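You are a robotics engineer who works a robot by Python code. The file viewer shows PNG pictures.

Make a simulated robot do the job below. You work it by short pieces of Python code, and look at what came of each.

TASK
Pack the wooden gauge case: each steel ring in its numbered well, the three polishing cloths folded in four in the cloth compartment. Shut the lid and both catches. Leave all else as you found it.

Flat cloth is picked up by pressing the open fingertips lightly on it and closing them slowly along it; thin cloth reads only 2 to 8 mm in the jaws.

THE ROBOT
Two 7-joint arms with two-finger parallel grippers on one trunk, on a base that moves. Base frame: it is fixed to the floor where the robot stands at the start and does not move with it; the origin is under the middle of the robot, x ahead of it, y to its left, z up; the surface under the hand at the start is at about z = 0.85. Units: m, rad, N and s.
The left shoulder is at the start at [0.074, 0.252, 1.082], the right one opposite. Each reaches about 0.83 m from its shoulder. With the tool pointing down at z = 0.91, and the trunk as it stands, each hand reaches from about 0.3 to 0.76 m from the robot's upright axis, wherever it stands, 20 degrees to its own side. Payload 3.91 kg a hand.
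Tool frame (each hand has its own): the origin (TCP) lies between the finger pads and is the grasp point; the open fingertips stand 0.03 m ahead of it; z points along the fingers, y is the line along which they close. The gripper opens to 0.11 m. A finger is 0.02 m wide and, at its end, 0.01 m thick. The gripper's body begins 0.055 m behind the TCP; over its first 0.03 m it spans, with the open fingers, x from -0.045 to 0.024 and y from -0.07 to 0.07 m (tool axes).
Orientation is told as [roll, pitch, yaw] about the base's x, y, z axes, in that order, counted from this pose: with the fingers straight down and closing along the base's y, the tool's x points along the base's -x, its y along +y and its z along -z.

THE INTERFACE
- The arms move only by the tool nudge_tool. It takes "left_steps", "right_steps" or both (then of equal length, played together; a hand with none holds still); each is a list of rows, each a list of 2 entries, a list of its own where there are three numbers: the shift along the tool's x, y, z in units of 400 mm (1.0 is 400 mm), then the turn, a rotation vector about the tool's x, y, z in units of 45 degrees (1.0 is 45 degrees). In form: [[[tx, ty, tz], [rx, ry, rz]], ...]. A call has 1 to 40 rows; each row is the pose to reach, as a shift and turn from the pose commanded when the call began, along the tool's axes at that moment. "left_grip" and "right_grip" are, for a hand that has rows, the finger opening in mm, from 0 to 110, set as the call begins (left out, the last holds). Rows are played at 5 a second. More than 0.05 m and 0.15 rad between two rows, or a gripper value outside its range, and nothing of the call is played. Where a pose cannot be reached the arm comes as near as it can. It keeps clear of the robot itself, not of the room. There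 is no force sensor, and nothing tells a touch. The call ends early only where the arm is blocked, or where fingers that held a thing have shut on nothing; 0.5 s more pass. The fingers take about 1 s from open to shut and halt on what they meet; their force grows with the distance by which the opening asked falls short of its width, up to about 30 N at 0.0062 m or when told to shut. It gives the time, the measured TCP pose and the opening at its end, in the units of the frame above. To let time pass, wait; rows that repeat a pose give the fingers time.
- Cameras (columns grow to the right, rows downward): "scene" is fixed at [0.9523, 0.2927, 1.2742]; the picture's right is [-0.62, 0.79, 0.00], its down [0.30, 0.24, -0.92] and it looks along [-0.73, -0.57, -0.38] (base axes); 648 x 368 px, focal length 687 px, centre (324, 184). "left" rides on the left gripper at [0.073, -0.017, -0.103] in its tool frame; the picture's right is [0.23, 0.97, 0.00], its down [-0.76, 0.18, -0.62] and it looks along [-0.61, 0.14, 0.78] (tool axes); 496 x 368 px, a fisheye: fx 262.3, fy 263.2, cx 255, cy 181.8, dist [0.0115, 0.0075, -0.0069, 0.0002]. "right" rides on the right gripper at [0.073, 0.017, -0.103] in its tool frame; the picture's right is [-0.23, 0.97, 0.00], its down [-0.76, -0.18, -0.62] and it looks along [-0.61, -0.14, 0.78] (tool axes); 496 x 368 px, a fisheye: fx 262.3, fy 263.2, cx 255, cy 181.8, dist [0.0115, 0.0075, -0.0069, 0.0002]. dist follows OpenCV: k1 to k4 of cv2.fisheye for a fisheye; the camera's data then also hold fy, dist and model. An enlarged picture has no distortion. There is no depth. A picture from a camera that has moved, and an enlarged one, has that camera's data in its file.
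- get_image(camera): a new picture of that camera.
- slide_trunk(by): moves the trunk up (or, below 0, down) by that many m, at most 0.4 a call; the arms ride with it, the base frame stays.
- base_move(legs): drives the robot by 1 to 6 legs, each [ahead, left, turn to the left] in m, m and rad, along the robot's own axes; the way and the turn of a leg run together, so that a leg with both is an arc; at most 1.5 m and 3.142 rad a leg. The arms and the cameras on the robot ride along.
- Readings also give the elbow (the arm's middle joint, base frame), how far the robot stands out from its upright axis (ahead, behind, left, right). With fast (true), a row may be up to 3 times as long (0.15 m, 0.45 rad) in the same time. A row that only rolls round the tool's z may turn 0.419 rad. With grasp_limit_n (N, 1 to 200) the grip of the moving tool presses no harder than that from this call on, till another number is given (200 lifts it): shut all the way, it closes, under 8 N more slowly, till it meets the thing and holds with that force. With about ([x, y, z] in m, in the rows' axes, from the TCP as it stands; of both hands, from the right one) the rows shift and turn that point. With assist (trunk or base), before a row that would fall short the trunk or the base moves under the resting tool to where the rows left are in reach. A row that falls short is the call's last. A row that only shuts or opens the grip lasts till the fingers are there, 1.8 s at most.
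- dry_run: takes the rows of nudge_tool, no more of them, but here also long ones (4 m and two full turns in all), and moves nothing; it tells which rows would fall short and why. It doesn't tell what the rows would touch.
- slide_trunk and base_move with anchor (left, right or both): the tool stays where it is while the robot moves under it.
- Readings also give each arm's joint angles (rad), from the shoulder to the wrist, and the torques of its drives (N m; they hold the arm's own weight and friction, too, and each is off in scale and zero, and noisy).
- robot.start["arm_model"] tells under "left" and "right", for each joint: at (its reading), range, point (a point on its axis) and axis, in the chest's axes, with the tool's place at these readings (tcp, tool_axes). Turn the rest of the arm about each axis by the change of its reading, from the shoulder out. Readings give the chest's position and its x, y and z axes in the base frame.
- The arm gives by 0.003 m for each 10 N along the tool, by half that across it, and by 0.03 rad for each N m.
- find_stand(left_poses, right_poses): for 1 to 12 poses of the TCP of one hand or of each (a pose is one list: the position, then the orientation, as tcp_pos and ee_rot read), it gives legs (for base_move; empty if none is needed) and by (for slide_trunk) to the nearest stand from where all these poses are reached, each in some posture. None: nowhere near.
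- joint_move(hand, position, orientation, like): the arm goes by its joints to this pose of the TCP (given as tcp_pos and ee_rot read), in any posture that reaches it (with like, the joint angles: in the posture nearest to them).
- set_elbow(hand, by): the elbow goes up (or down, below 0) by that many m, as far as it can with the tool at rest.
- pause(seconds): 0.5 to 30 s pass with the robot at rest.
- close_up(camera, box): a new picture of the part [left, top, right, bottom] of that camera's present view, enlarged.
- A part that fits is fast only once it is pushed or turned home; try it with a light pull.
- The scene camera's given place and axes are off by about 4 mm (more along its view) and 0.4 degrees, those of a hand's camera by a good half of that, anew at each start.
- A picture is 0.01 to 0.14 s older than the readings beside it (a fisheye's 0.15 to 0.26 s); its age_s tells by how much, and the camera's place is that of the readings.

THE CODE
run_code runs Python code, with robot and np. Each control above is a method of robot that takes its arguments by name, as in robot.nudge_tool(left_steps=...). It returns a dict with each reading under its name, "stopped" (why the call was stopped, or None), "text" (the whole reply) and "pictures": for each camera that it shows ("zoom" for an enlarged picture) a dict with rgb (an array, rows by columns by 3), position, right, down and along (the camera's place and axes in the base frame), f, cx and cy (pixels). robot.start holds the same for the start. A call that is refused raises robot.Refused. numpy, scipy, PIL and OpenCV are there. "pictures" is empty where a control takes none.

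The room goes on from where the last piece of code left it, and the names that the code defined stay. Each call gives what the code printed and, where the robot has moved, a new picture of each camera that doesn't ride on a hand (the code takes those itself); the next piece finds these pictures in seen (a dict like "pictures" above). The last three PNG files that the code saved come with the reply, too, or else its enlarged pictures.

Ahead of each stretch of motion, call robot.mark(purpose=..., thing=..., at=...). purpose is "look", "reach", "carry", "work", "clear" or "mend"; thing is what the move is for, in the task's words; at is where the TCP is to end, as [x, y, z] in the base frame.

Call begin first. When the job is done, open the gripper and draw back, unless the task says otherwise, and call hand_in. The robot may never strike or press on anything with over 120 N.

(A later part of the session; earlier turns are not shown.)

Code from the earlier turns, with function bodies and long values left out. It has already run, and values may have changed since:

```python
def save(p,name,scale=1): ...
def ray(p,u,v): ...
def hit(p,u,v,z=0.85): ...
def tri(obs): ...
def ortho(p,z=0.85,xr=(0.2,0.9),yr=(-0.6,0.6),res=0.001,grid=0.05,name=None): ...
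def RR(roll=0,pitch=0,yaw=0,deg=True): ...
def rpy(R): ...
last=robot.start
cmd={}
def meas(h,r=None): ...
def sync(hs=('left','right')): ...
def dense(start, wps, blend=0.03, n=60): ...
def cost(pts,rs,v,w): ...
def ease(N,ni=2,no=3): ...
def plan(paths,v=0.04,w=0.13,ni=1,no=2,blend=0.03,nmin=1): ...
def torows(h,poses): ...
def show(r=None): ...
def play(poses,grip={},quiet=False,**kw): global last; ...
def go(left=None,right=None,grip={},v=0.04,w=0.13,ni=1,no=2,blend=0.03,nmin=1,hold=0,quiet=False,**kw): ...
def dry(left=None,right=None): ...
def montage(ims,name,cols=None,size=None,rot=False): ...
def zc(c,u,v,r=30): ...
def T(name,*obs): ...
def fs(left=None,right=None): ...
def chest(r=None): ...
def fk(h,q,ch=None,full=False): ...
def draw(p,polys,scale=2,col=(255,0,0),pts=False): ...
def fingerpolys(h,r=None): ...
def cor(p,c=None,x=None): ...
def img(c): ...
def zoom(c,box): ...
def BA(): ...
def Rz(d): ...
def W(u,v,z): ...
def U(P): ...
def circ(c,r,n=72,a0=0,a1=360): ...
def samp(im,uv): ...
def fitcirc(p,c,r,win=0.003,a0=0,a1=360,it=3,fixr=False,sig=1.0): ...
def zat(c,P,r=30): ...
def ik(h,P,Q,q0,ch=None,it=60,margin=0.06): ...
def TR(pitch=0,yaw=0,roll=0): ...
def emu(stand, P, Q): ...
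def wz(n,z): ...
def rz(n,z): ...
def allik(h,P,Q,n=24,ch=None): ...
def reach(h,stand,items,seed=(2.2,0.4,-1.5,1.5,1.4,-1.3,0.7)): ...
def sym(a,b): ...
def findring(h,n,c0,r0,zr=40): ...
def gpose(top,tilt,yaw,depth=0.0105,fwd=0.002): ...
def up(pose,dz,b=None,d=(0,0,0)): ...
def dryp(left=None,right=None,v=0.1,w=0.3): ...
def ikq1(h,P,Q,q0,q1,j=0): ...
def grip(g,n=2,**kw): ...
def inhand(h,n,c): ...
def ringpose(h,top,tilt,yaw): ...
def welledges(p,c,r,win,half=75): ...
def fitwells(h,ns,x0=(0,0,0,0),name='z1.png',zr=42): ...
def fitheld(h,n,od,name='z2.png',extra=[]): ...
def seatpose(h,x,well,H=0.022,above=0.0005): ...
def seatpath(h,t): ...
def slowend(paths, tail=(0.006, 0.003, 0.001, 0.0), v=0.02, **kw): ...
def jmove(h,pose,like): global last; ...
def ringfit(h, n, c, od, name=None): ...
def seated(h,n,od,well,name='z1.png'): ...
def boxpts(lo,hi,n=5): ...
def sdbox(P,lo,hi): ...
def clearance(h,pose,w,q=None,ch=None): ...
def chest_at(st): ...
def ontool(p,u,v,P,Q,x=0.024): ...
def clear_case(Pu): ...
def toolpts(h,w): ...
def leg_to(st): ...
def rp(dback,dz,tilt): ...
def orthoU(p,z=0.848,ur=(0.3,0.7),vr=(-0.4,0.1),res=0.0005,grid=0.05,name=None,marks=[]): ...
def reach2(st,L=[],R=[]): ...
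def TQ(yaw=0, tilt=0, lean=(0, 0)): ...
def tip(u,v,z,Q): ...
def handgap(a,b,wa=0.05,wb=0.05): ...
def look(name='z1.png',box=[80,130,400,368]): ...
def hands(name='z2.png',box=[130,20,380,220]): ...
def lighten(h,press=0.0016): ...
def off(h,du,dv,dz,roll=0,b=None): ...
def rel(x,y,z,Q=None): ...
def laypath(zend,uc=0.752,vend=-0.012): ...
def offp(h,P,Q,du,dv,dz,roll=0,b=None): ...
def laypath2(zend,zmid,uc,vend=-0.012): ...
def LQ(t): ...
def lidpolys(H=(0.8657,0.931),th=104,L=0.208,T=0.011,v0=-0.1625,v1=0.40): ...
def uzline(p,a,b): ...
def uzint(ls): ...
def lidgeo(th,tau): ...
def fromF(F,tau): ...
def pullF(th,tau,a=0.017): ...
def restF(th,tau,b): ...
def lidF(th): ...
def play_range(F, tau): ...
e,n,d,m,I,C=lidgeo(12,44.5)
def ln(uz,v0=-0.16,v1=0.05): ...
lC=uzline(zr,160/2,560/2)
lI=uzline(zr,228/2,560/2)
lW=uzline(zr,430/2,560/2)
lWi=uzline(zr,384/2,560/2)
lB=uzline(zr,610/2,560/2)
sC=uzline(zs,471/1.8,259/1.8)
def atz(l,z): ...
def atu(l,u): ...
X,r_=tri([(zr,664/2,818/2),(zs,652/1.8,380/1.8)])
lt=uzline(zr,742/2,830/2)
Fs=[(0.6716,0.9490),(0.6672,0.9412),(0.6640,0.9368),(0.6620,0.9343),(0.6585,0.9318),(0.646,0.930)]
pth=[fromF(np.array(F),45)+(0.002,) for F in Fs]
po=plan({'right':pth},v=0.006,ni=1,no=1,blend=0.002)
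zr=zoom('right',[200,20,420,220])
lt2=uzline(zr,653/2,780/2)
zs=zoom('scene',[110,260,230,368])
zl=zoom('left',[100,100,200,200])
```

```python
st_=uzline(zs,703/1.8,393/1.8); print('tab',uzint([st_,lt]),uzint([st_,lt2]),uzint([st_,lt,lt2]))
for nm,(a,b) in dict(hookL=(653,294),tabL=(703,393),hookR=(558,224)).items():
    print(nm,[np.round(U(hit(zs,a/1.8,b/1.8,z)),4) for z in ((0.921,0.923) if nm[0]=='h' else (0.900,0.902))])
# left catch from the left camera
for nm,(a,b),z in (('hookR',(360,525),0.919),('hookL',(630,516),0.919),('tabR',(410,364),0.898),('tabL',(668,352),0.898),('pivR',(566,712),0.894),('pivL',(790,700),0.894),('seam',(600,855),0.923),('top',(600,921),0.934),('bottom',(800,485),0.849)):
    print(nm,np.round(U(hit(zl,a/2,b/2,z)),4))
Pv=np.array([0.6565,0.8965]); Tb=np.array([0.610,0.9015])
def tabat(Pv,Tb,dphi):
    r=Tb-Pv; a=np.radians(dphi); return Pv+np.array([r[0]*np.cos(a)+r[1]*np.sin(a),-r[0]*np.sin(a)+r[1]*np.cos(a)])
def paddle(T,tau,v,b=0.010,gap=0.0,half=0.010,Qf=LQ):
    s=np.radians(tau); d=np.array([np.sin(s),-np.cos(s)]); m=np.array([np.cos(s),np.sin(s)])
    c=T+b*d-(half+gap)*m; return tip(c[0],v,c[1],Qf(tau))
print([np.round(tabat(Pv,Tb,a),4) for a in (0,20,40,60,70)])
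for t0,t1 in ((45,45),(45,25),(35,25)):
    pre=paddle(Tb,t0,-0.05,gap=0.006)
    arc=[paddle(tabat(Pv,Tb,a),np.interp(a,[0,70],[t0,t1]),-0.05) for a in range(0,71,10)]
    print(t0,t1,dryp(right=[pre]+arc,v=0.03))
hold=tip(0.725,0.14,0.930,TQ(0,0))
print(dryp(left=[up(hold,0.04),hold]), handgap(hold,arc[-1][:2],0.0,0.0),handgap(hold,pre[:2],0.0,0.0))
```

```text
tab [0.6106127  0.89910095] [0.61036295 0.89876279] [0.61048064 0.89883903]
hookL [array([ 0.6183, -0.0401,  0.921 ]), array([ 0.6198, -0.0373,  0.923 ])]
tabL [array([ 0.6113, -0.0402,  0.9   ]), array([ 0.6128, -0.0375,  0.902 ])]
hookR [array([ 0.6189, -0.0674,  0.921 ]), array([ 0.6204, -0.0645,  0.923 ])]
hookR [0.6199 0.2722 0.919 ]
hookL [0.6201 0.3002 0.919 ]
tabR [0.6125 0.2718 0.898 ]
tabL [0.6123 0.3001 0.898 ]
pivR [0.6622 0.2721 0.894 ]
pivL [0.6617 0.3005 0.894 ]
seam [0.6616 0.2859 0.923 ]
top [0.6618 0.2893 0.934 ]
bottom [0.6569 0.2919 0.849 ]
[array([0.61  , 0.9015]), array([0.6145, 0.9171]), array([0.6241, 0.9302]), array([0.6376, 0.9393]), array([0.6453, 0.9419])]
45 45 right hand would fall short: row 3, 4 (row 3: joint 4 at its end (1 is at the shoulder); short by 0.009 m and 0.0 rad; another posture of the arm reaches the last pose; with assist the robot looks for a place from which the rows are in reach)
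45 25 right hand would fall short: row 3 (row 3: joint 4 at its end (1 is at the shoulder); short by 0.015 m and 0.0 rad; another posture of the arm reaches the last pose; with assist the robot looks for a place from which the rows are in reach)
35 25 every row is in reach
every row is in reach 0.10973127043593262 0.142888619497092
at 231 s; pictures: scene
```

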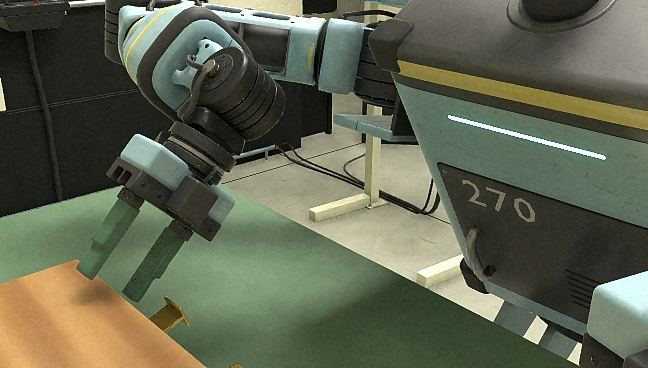

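```python
Tb=np.array([0.6105,0.8995]); Pv=np.array([0.6565,0.896]); vc=-0.0525
preR=paddle(Tb+np.array([-0.001,-0.009]),35,vc)
pR=[tip(0.612,-0.088,0.912,LQ(38))+(0.02,),tip(0.603,-0.074,0.879,LQ(35))+(0.012,),preR]
hold=tip(0.72,0.135,0.932,TQ(0,0))
pL=[tip(0.70,0.17,0.970,TQ(-2,0))+(0.03,),up(hold,0.012)]
poL=plan({'left':pL},v=0.04,ni=2,no=2)['left']+[up(hold,d) for d in (0.006,0.002,0.0)]
poR=plan({'right':pR},v=0.02,ni=2,no=2,nmin=len(poL))['right']
print(len(poL),len(poR))
# clearance of the closed fingers from the catch head and the case
head=np.array([W(u,v,z) for u,z in np.linspace([0.6105,0.8995],[0.619,0.922],8) for v in np.linspace(-0.066,-0.039,8)]+[W(u,v,z) for u,z in np.linspace([0.615,0.911],[0.657,0.896],8) for v in np.linspace(-0.066,-0.039,8)])
for i,(P,Q) in enumerate(poR):
    w=max(0,0.0464-0.022*max(0,i-1))
    X=(head-P)@Q; dx=np.maximum(np.abs(X[:,0])-0.010,0); hy=w/2+np.where(X[:,2]<0.008,0.015,0.010); dy=np.maximum(np.abs(X[:,1])-hy,0); dz=np.maximum(X[:,2]-0.03,0)
    print(i,np.round(U(P+0.03*Q[:,2]),3),'gap %.1f'%(np.sqrt(dx**2+dy**2+dz**2).min()*1000),'| L',np.round(U(poL[i][0]+0.03*poL[i][1][:,2]),3))
print(robot.dry_run(left_steps=torows('left',poL),right_steps=torows('right',poR))['text'])
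```

```text
13 13
0 [ 0.659 -0.09   0.944] gap 17.9 | L [0.595 0.374 0.97 ]
1 [ 0.654 -0.09   0.94 ] gap 14.4 | L [0.606 0.353 0.97 ]
2 [ 0.645 -0.089  0.934] gap 14.2 | L [0.622 0.321 0.97 ]
3 [ 0.636 -0.089  0.928] gap 14.1 | L [0.639 0.289 0.97 ]
4 [ 0.627 -0.089  0.922] gap 12.6 | L [0.655 0.257 0.97 ]
5 [ 0.619 -0.087  0.915] gap 11.5 | L [0.672 0.225 0.97 ]
6 [ 0.613 -0.085  0.907] gap 9.3 | L [0.688 0.193 0.97 ]
7 [ 0.608 -0.082  0.898] gap 6.0 | L [0.705 0.162 0.963]
8 [ 0.606 -0.078  0.889] gap 2.1 | L [0.715 0.144 0.951]
9 [ 0.604 -0.072  0.881] gap 5.9 | L [0.72  0.135 0.944]
10 [ 0.605 -0.062  0.878] gap 6.9 | L [0.72  0.135 0.938]
11 [ 0.606 -0.056  0.877] gap 6.3 | L [0.72  0.135 0.934]
12 [ 0.607 -0.053  0.877] gap 6.0 | L [0.72  0.135 0.932]
every row is in reach
at 231 s; pictures: scene
```

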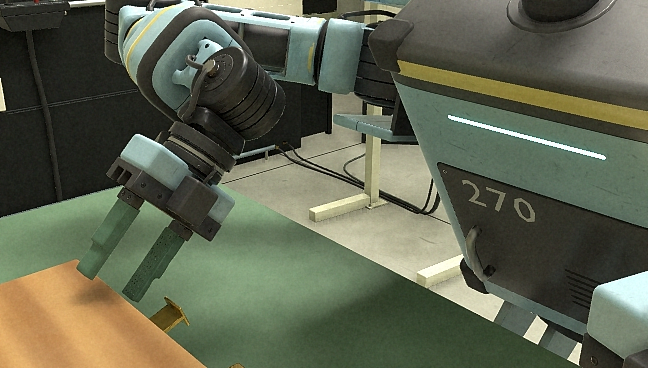

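```python
pR=[tip(0.610,-0.090,0.912,LQ(38))+(0.02,),tip(0.600,-0.083,0.879,LQ(35))+(0.012,),preR]
poR=plan({'right':pR},v=0.02,ni=2,no=2,nmin=len(poL))['right']
g=[]
for i,(P,Q) in enumerate(poR):
    w=max(0,0.0464-0.022*max(0,i-1))
    X=(head-P)@Q; dx=np.maximum(np.abs(X[:,0])-0.010,0); hy=w/2+np.where(X[:,2]<0.008,0.015,0.010); dy=np.maximum(np.abs(X[:,1])-hy,0); dz=np.maximum(X[:,2]-0.03,0)
    g.append(round(np.sqrt(dx**2+dy**2+dz**2).min()*1000,1))
print(g); t=robot.dry_run(left_steps=torows('left',poL),right_steps=torows('right',poR))['text']; print(t)
assert min(g)>5 and 'every row' in t and len(poL)==len(poR)
robot.mark(purpose='reach',thing='right catch (the left hand holds the lid down)',at=[float(x) for x in preR[0]])
play({'left':poL,'right':poR},grip={'left':0,'right':0})
save(img('left'),'l.png',2)
zr=zoom('right',[180,40,360,200]); save(zr,'z1.png',2)
zs=zoom('scene',[100,230,260,368]); save(zs,'z2.png',1.8)
```

```text
[np.float64(17.9), np.float64(14.5), np.float64(14.5), np.float64(14.4), np.float64(14.0), np.float64(13.4), np.float64(12.2), np.float64(10.2), np.float64(9.1), np.float64(8.9), np.float64(7.5), np.float64(6.5), np.float64(6.0)]
every row is in reach
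left [0.7326 0.0072 0.9696] [ -0.2  -0.1 -10.1] w 0.0 err [ 0.1 -0.7  7.6] q [ 2.23  0.14 -1.5   1.22  1.65 -1.69  1.05]
right [ 0.5714 -0.1548  0.9014] [-35.    0.1  79.8] w 0.0 err [-0.4 -0.7  0.3] q [ 2.24  0.8  -1.8   2.46  0.92 -1.51  0.18]
t 233.9 stopped None trunk [-0.345, 0.169] base [0.1618, 0.0768, -0.142]
at 234 s; pictures: scene, l.png, z1.png, z2.png
```

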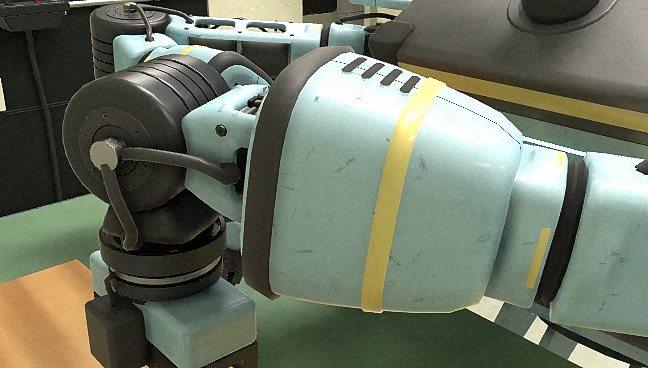

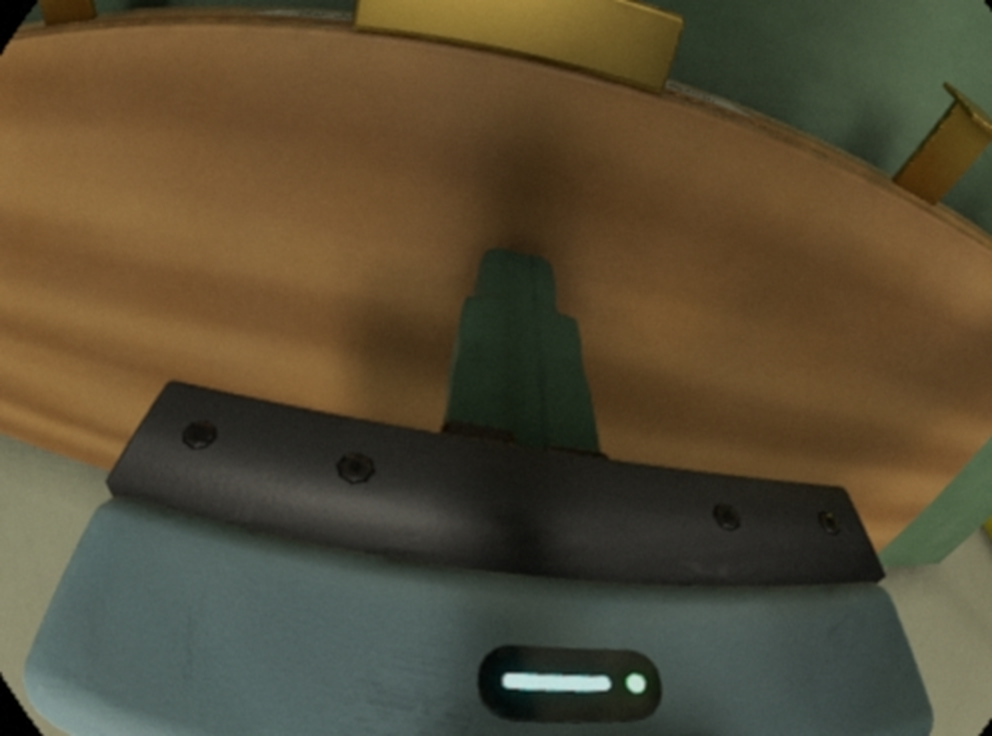

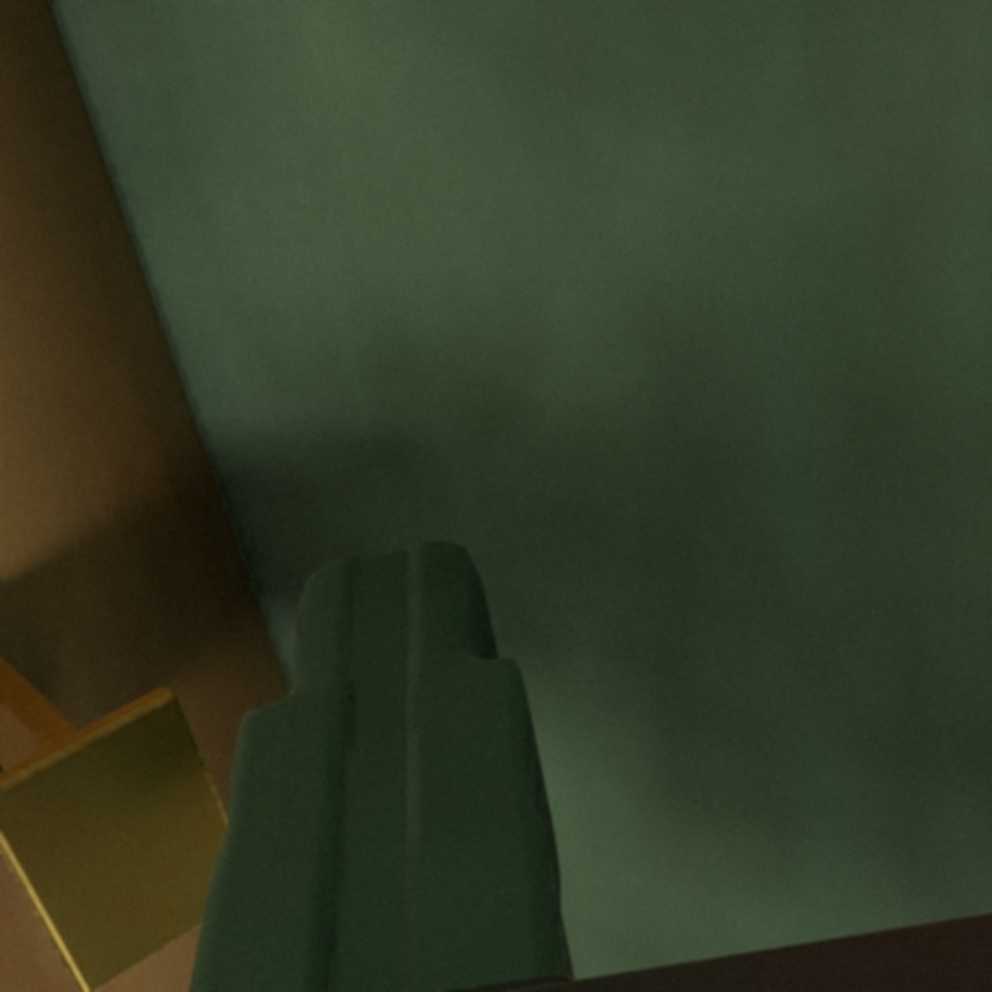

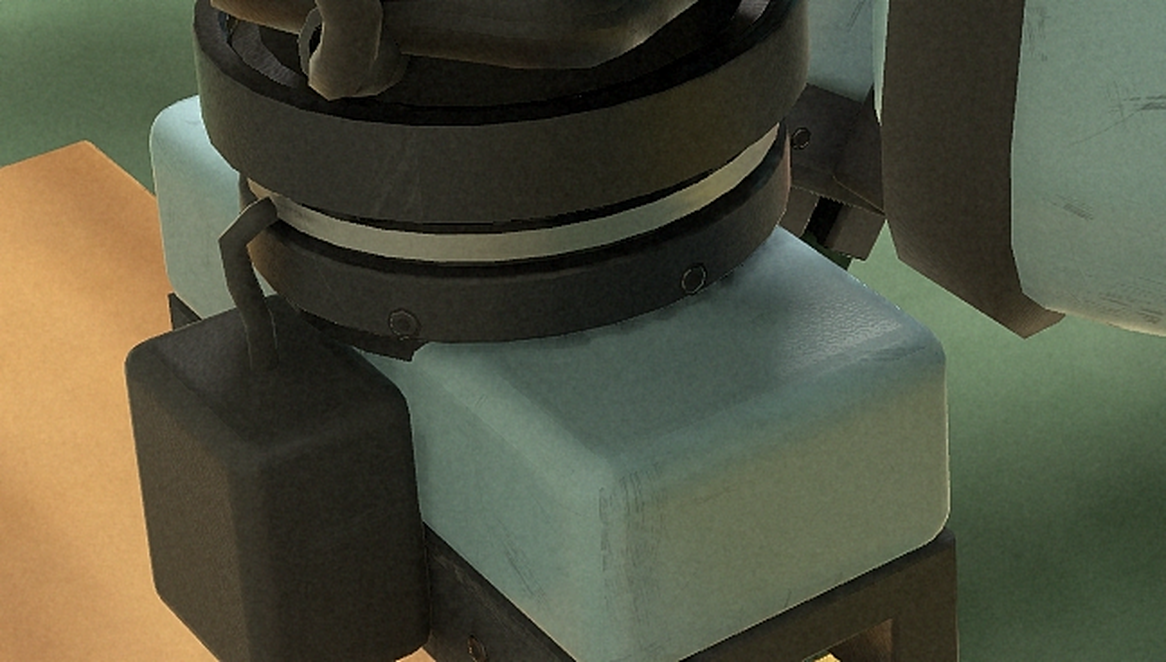

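```python
lt3=uzline(zr,198/2,765/2); print('tab',uzint([lt,lt3]),uzint([lt2,lt3]),uzint([lt,lt2,lt3,st_]))
X=uzint([lt,lt2,lt3,st_])
o=np.array(zr['position']); d=ray(zr,170/2,692/2); k=(X[1]-o[2])/d[2]; print('tab right corner',U(o+k*d))
lh3=uzline(zr,45/2,920/2); print('hook',atz(lh3,0.922),atu(lh3,0.619))
print('bottom',atz(uzline(zr,213/2,470/2),0.852))
def catcharc(Pv,Tb,v,Qf,t0=35,t1=25,a0=0,a1=70,b=0.011):
    return [paddle(tabat(Pv,Tb,a),np.interp(a,[0,70],[t0,t1]),v,b=b,Qf=Qf)+(0.002,) for a in np.linspace(a0,a1,15)]
arc=catcharc(Pv,X,vc,LQ)
print([np.round(U(p[0]+0.03*p[1][:,2]),4) for p in arc[::2]])
print(dryp(right=arc,v=0.02))
```

```text
tab [0.60940075 0.90736195] [0.60559173 0.91003715] [0.61105738 0.9029493 ]
tab right corner [ 0.6153022  -0.06022452  0.9029493 ]
hook [0.62838968 0.922     ] [0.619      0.92625979]
bottom [0.65571707 0.852     ]
[array([ 0.6092, -0.0525,  0.8882]), array([ 0.6107, -0.0525,  0.896 ]), array([ 0.6136, -0.0525,  0.9034]), array([ 0.6176, -0.0525,  0.9102]), array([ 0.6228, -0.0525,  0.916 ]), array([ 0.6289, -0.0525,  0.9209]), array([ 0.6357, -0.0525,  0.9245]), array([ 0.6431, -0.0525,  0.9269])]
every row is in reach
at 234 s; pictures: scene
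```

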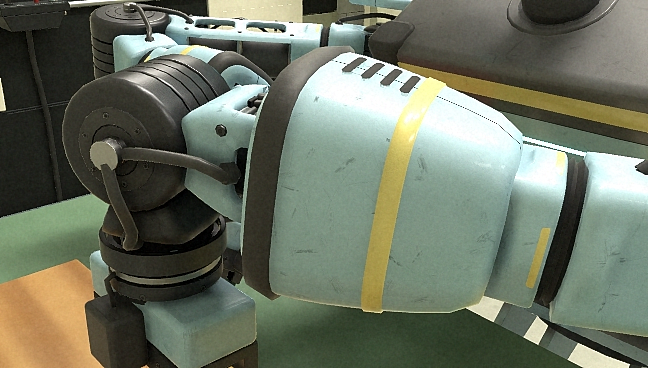

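```python
Pv=np.array([0.654,0.901]); Tb=np.array([0.6095,0.905])
arc=catcharc(Pv,Tb,vc,LQ,a0=3)
endR=(arc[-1][0]+W(0.003,0,0),arc[-1][1])
robot.mark(purpose='work',thing='right catch',at=[float(x) for x in endR[0]])
go(right=arc+[endR],v=0.009,ni=1,no=3,blend=0.002)
print(U(meas('right')[0])-U(cmd['right'][0]), U(cmd['right'][0]+0.03*cmd['right'][1][:,2]))
save(img('left'),'l.png',2)
zr=zoom('right',[150,40,330,200]); save(zr,'z1.png',2)
```

```text
left [0.7326 0.0072 0.9696] [ -0.2  -0.1 -10.1] w 0.0 err [ 0.1 -0.7  7.6] q [ 2.22  0.14 -1.5   1.22  1.64 -1.69  1.05]
right [ 0.6081 -0.161   0.9577] [-24.9  -0.1  80.1] w 0.0 err [-1.7 -0.2  0.5] q [ 2.35  0.79 -1.67  2.23  1.31 -1.48 -0.09]
t 236.4 stopped None trunk [-0.345, 0.169] base [0.1618, 0.0767, -0.143]
[-0.0016271  -0.00045859  0.00052193] [ 0.6411246  -0.0525      0.92998883]
at 236 s; pictures: scene, l.png, z1.png
```

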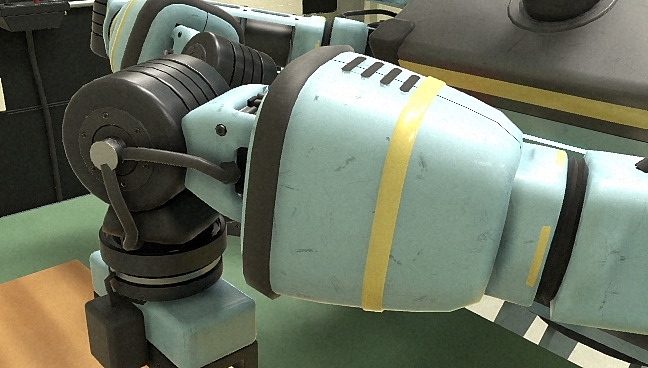

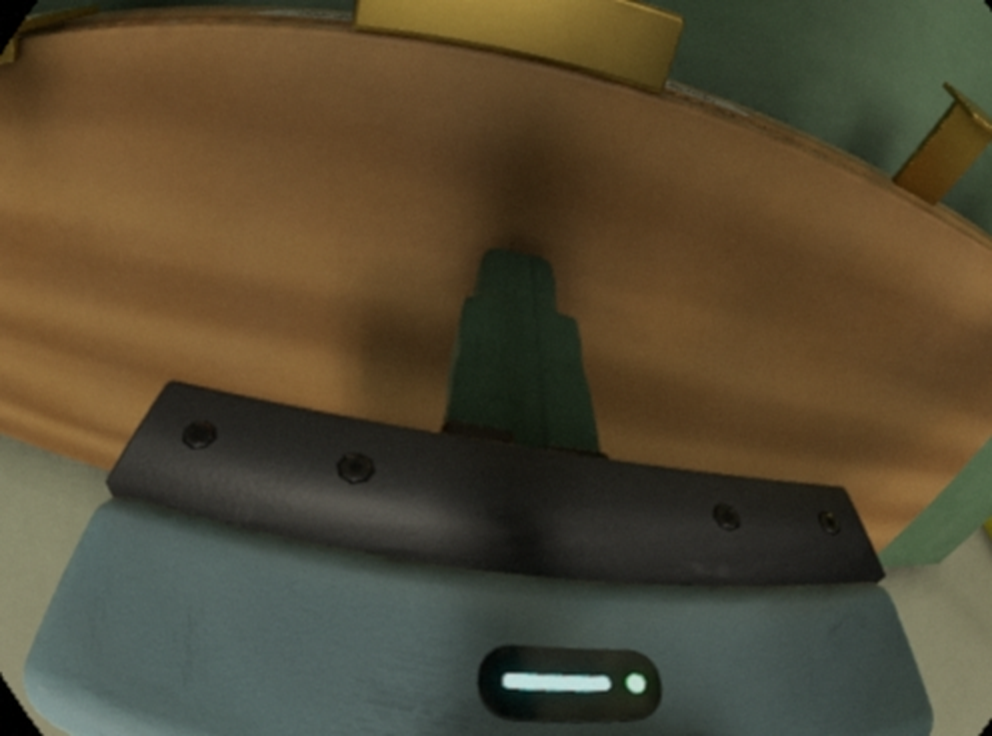

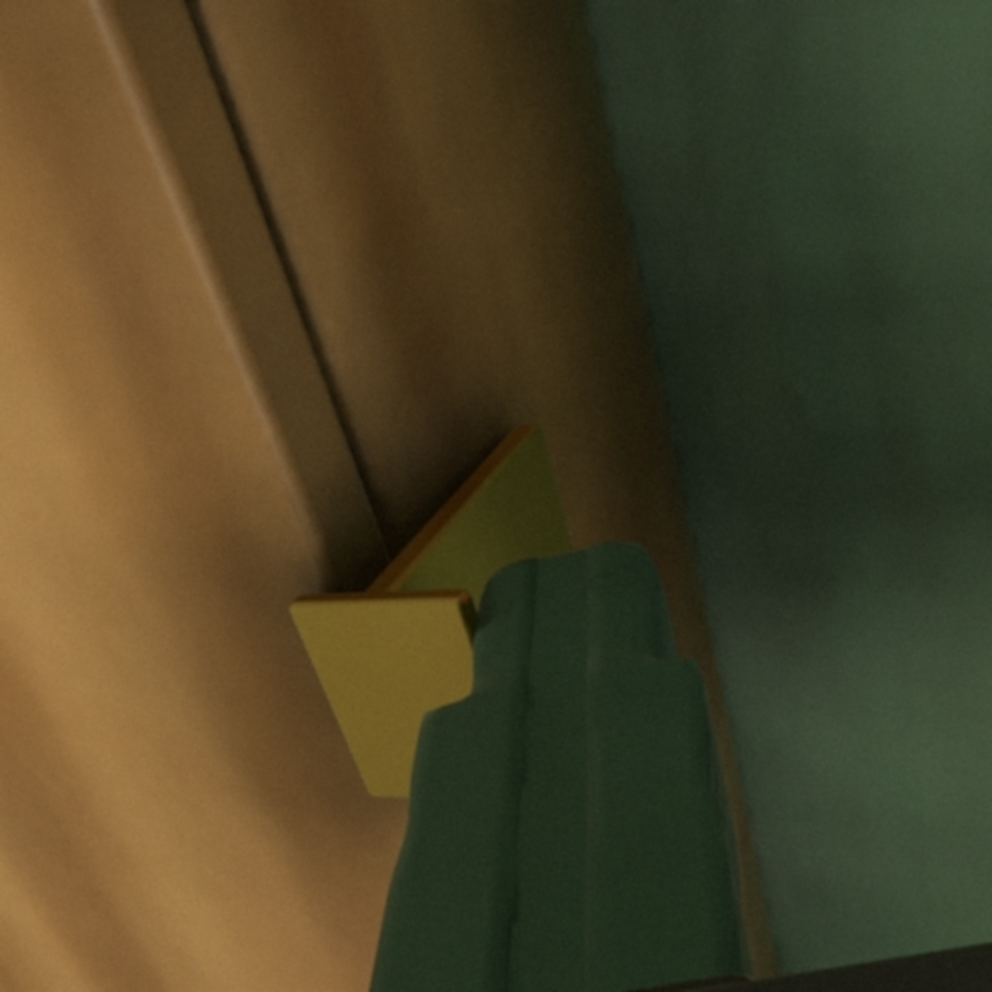

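```python
def atv(p,a,b,v):
    o=U(np.array(p['position'])); d=U(ray(p,a,b)); return o+d*(v-o[1])/d[1]
zr2=zoom('right',[190,100,270,180]); save(zr2,'z1.png',2)
for v in (-0.066,-0.0645):
    A=[atv(zr,a/2,b/2,v) for a,b in ((292,604),(462,598),(519,428),(369,590),(533,428),(385,590))]
    print(v,np.round(A,4))
    print('head tilt',np.degrees(np.arctan2(A[0][2]-A[1][2],A[0][0]-A[1][0])),'arm from vertical',np.degrees(np.arctan2(A[2][0]-A[3][0],A[3][2]-A[2][2])))
print('lid edge',atz(uzline(zr,300/2,490/2),0.940),'seam',atu(uzline(zr,370/2,500/2),0.658))
zl=zoom('left',[0,0,60,60]); save(zl,'z2.png',2)
```

```text
-0.066 [[ 0.6629 -0.066   0.9476]
 [ 0.6414 -0.066   0.9457]
 [ 0.6568 -0.066   0.9027]
 [ 0.6543 -0.066   0.9444]
 [ 0.6545 -0.066   0.903 ]
 [ 0.6522 -0.066   0.9443]]
head tilt 5.090118410347914 arm from vertical 3.34786036986075
-0.0645 [[ 0.6654 -0.0645  0.9452]
 [ 0.6433 -0.0645  0.9432]
 [ 0.6591 -0.0645  0.8991]
 [ 0.6566 -0.0645  0.9419]
 [ 0.6568 -0.0645  0.8994]
 [ 0.6544 -0.0645  0.9418]]
head tilt 5.090118410348074 arm from vertical 3.3478603698607645
lid edge [0.66259516 0.94      ] seam [0.658      0.93478648]
at 236 s; pictures: z1.png, z2.png
```

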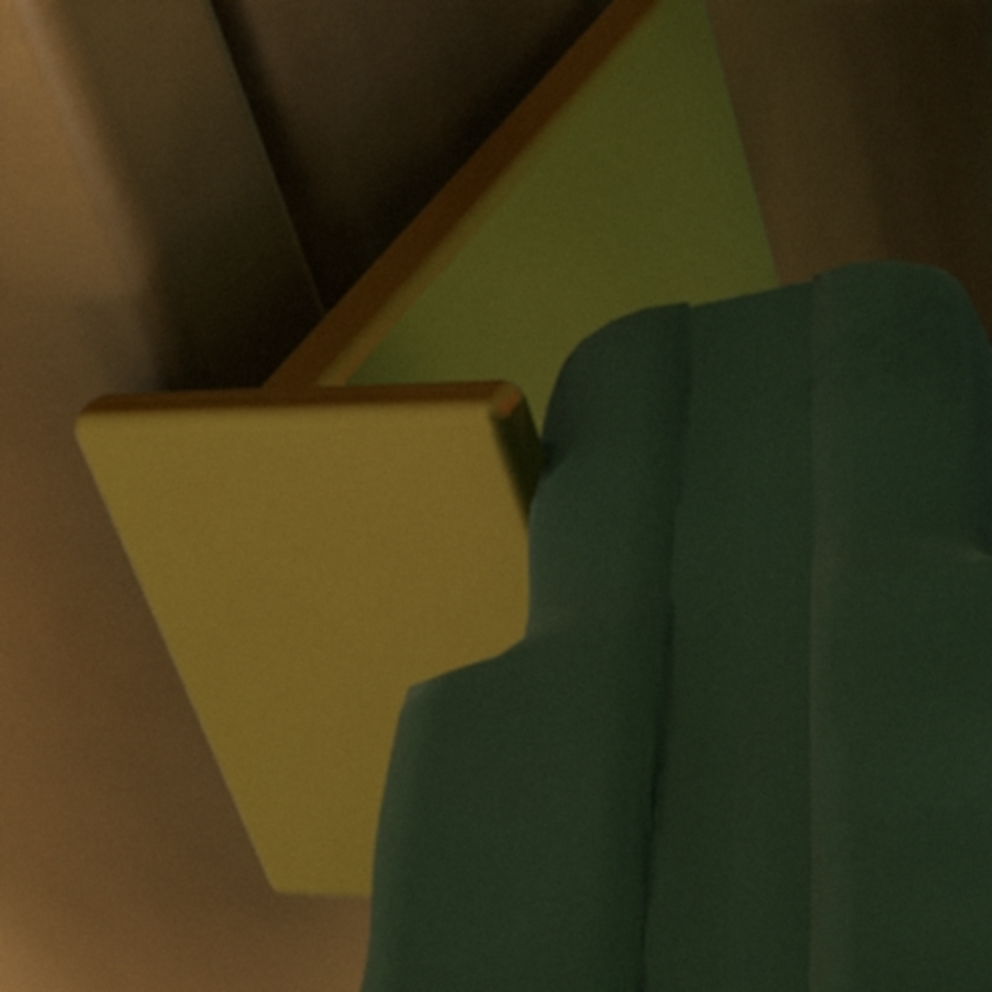

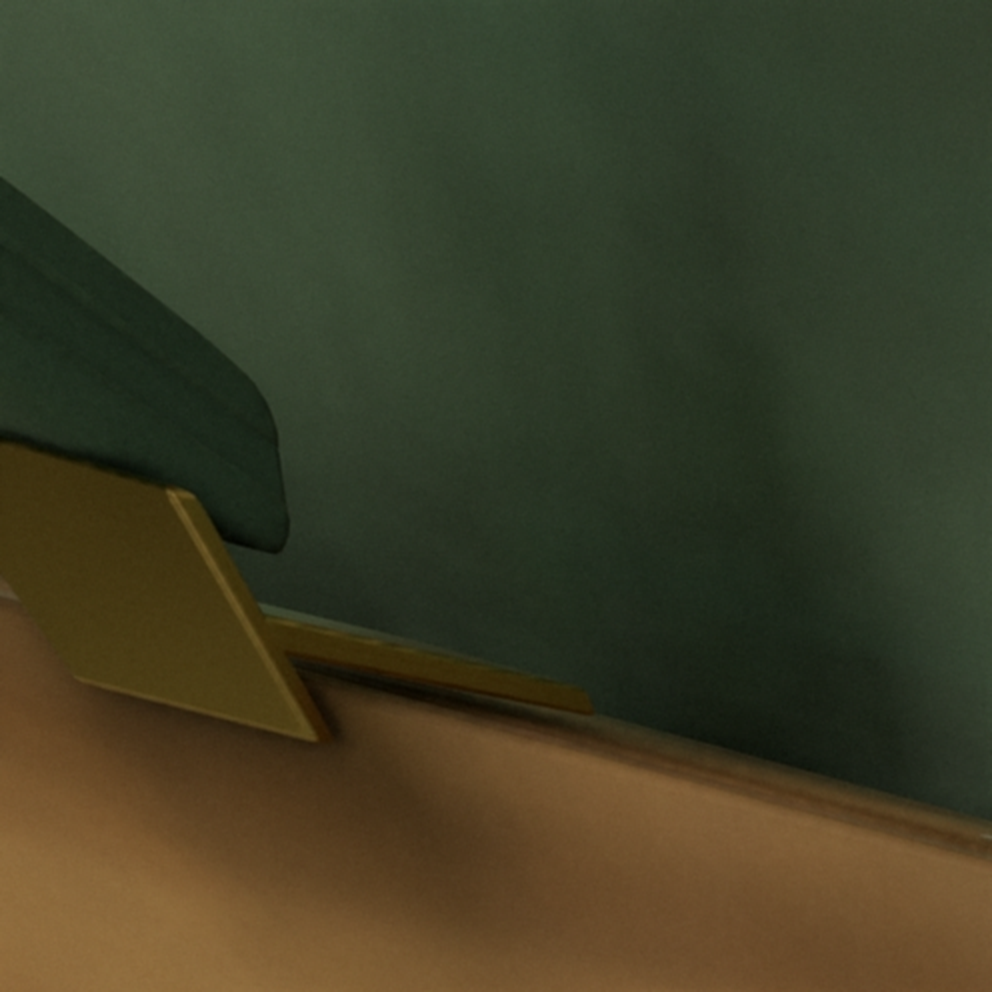

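```python
P,Q=cmd['right']; e2=(P+W(0.0045,0,-0.0005),Q)
robot.mark(purpose='work',thing='right catch',at=[float(x) for x in e2[0]])
play({'right':[(P+(e2[0]-P)*k,Q) for k in (0.4,0.8,1.0)]})
print(U(meas('right')[0])-U(cmd['right'][0]))
zr=zoom('right',[150,40,330,200]); save(zr,'z1.png',2)
zl=zoom('left',[0,0,60,60]); save(zl,'z2.png',2)
```

```text
left [0.7325 0.0072 0.9697] [ -0.2  -0.3 -10.1] w 0.0 err [-0.  -0.7  7.7] q [ 2.22  0.14 -1.5   1.22  1.64 -1.68  1.05]
right [ 0.6086 -0.1611  0.958 ] [-24.7   0.   80.2] w 0.0 err [-5.6  0.5  1.3] q [ 2.35  0.79 -1.67  2.22  1.32 -1.48 -0.1 ]
t 237.0 stopped None trunk [-0.345, 0.169] base [0.1617, 0.0767, -0.143]
[-0.00561733 -0.00047025  0.00132193]
at 237 s; pictures: scene, z1.png, z2.png
```

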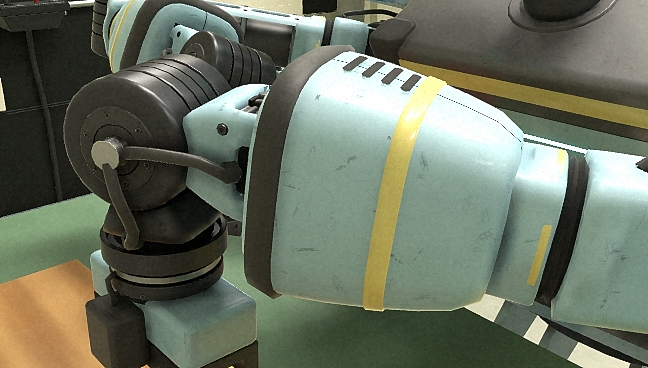

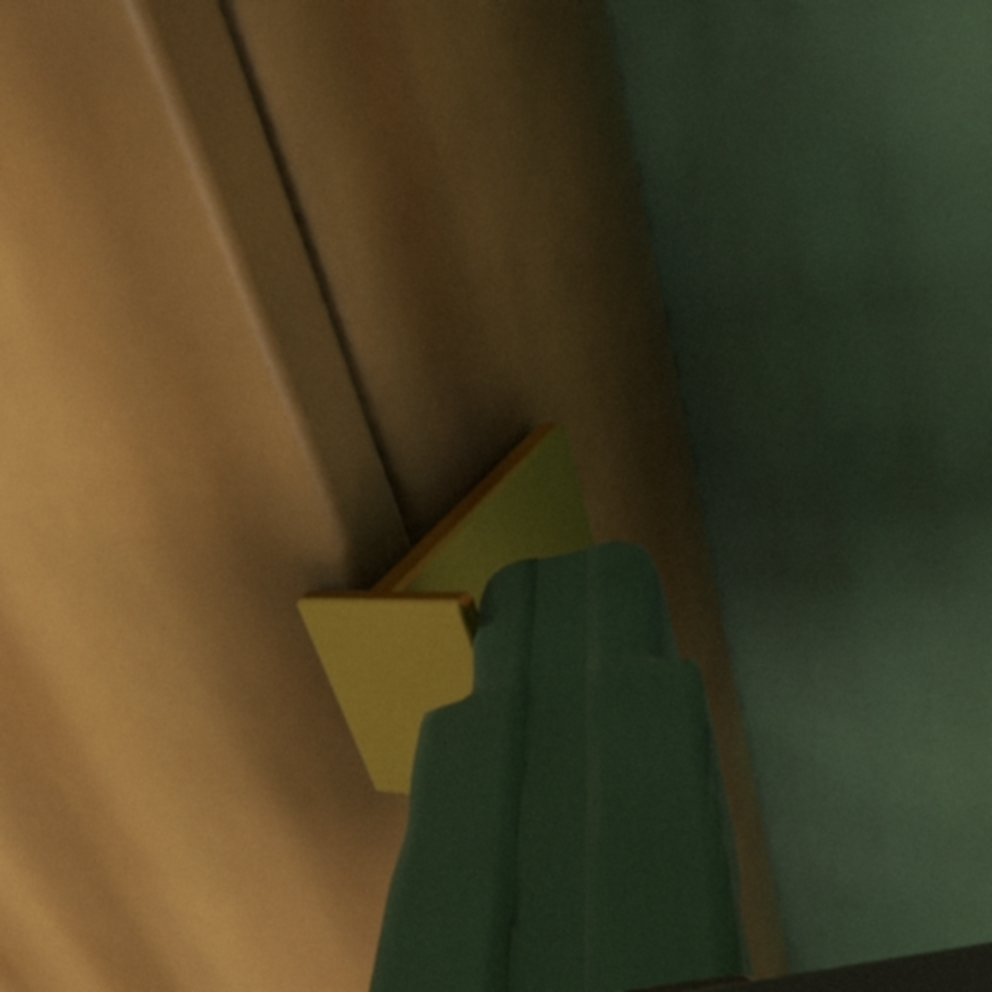

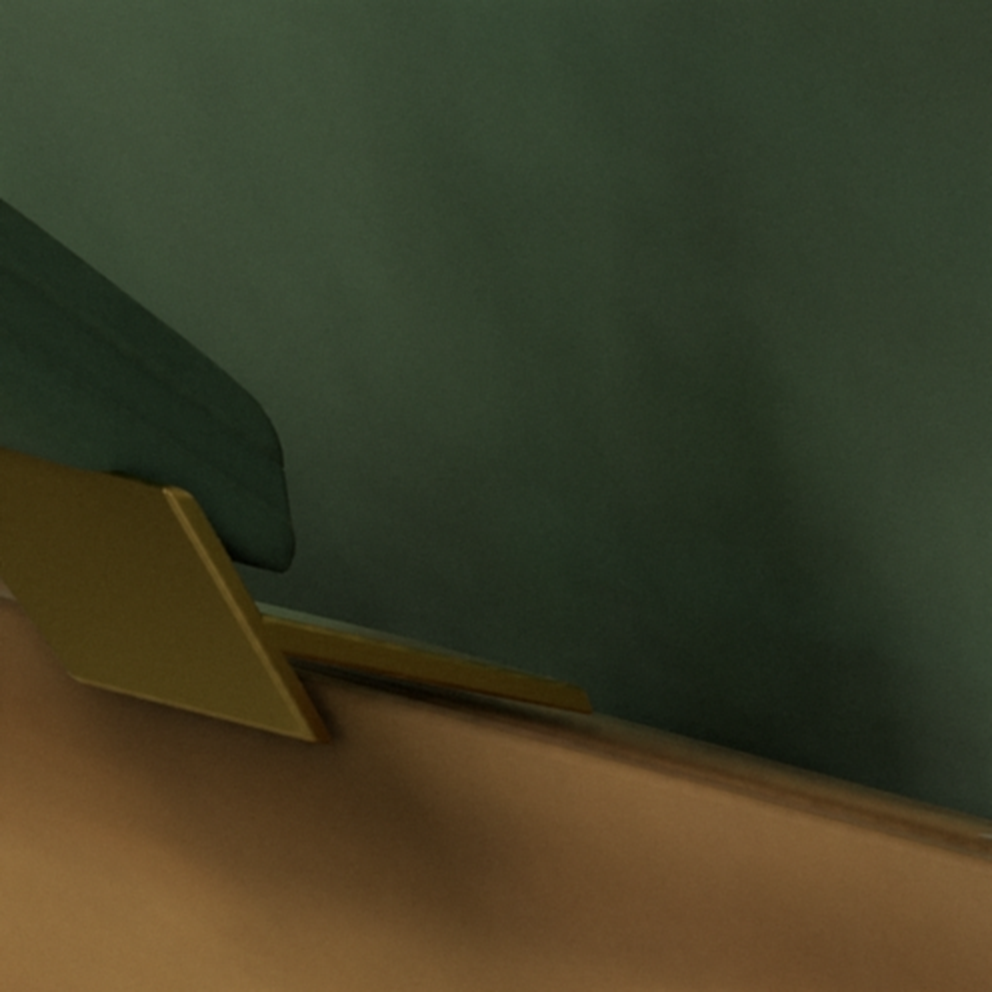

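```python
def ang(p,pts,v=-0.0655):
    A=[atv(p,a/2,b/2,v) for a,b in pts]; print(np.round(A,4))
    print('head tilt %.1f'%np.degrees(np.arctan2(A[0][2]-A[1][2],A[0][0]-A[1][0])),'arm from vertical %.1f'%np.degrees(np.arctan2(A[2][0]-A[3][0],A[3][2]-A[2][2])))
ang(zr,((299,601),(462,600),(546,424),(371,590)))
ang(zr2,((78,425),(492,412),(612,0),(265,385)))
zr3=zoom('right',[190,100,270,180]); save(zr3,'z1.png',2)
pr=img('right'); save(pr,'r.png',2)
print('lid edge',atz(uzline(zr,325/2,490/2),0.940),'seam',atu(uzline(zr,392/2,500/2),0.658))
print(robot.pause.__doc__)
print({k:last[k] for k in last if 'torq' in k})
```

```text
[[ 0.6636 -0.0655  0.9464]
 [ 0.6423 -0.0655  0.9455]
 [ 0.6541 -0.0655  0.9009]
 [ 0.6553 -0.0655  0.9438]]
head tilt 2.4 arm from vertical -1.5
[[ 0.6634 -0.0655  0.9474]
 [ 0.6421 -0.0655  0.9456]
 [ 0.6583 -0.0655  0.9038]
 [ 0.6553 -0.0655  0.9437]]
head tilt 4.8 arm from vertical 4.3
lid edge [0.65975977 0.94      ] seam [0.658      0.93179296]
None
{'left_joint torques': [12.81, -1.66, 3.53, 0.68, 0.5, 0.02, -0.02], 'right_joint torques': [20.67, 0.53, 7.34, -7.49, -2.21, 0.33, 0.19]}
at 237 s; pictures: z1.png, r.png
```

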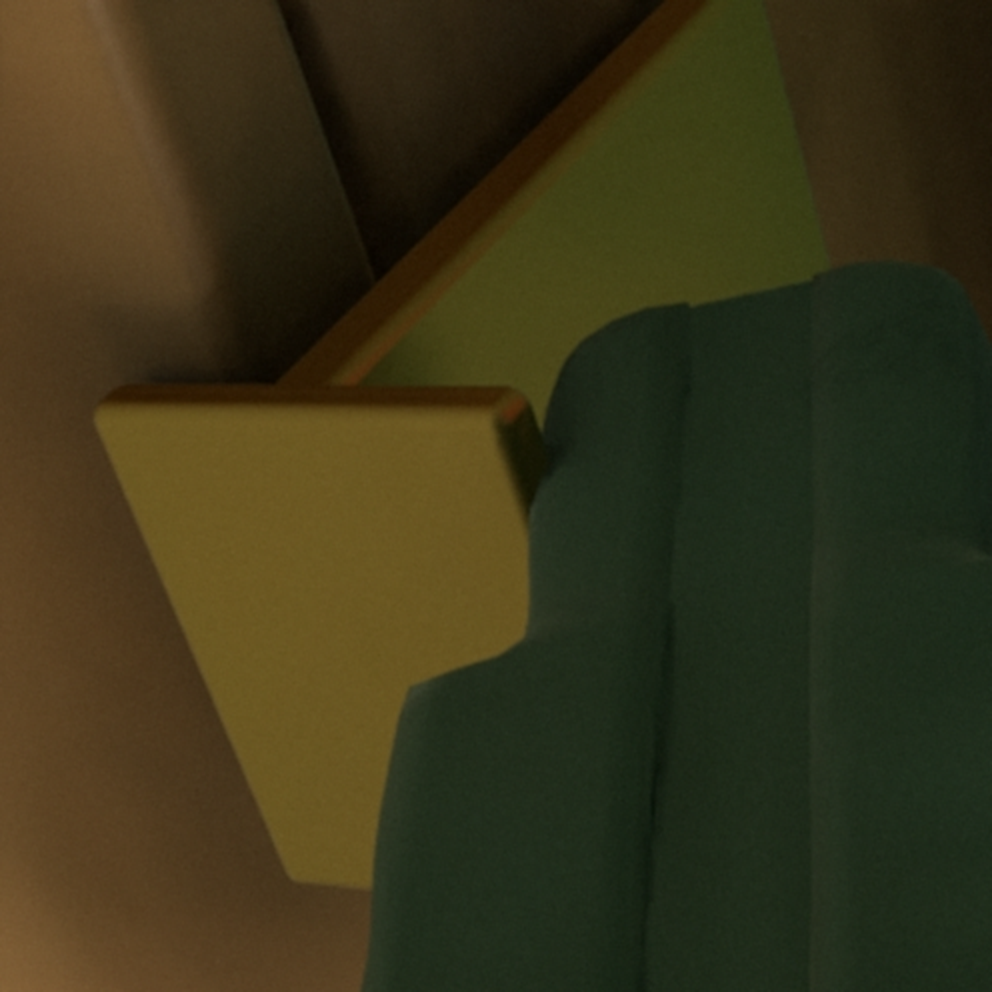

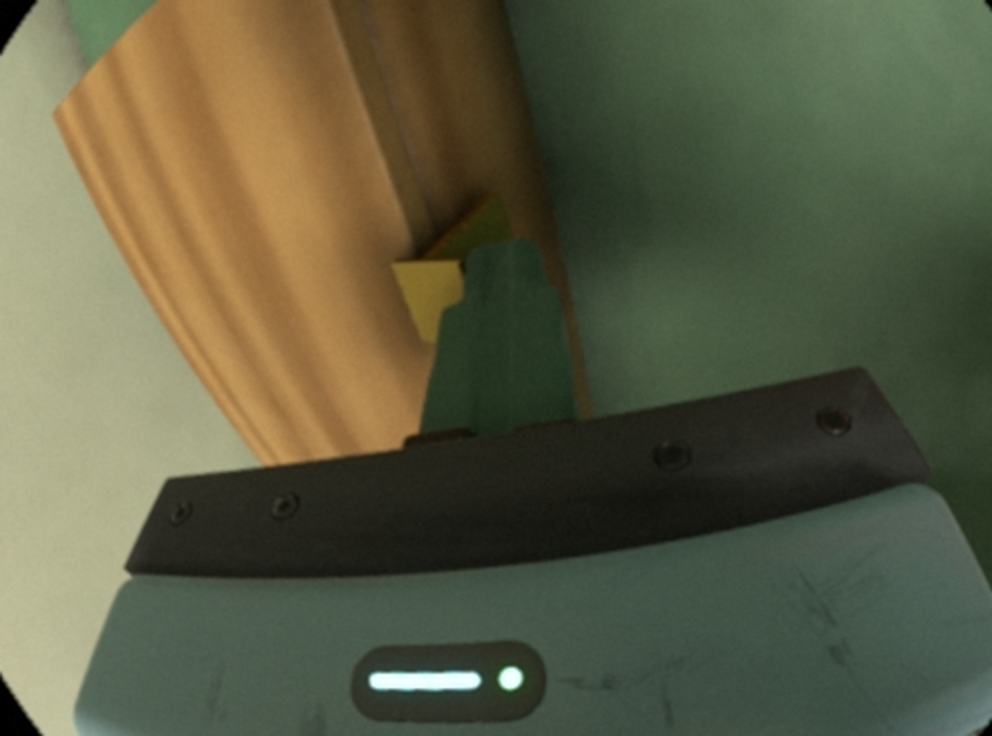

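```python
zl=zoom('left',[0,0,60,60]); save(zl,'z2.png',2)
for v in (-0.039,-0.037):
    A=[atv(zl,a/2,b/2,v) for a,b in ((318,741),(170,490),(592,712),(290,655))]; print(np.round(A,4))
    print('head tilt %.1f'%np.degrees(np.arctan2(A[0][2]-A[1][2],A[0][0]-A[1][0])),'arm from vertical %.1f'%np.degrees(np.arctan2(A[2][0]-A[3][0],A[3][2]-A[2][2])))
zr4=zoom('right',[150,40,330,200]); save(zr4,'z1.png',2)
print(np.array(zr4['position'])-np.array(zr['position']), np.array(zr4['position'])-np.array(zr2['position']), zr4.get('age_s'), zl.get('age_s'))
print(np.abs(zr4['rgb'].astype(int)-zr['rgb']).mean())
```

```text
[[ 0.6676 -0.039   0.9385]
 [ 0.6452 -0.039   0.9389]
 [ 0.6585 -0.039   0.8924]
 [ 0.6587 -0.039   0.9361]]
head tilt -1.0 arm from vertical -0.2
[[ 0.6674 -0.037   0.9402]
 [ 0.6452 -0.037   0.9406]
 [ 0.6583 -0.037   0.8947]
 [ 0.6585 -0.037   0.9378]]
head tilt -1.0 arm from vertical -0.2
[0. 0. 0.] [ 0.00098375 -0.00029911  0.00049771] 0.246 0.185
5.007361309833507
at 237 s; pictures: z2.png, z1.png
```

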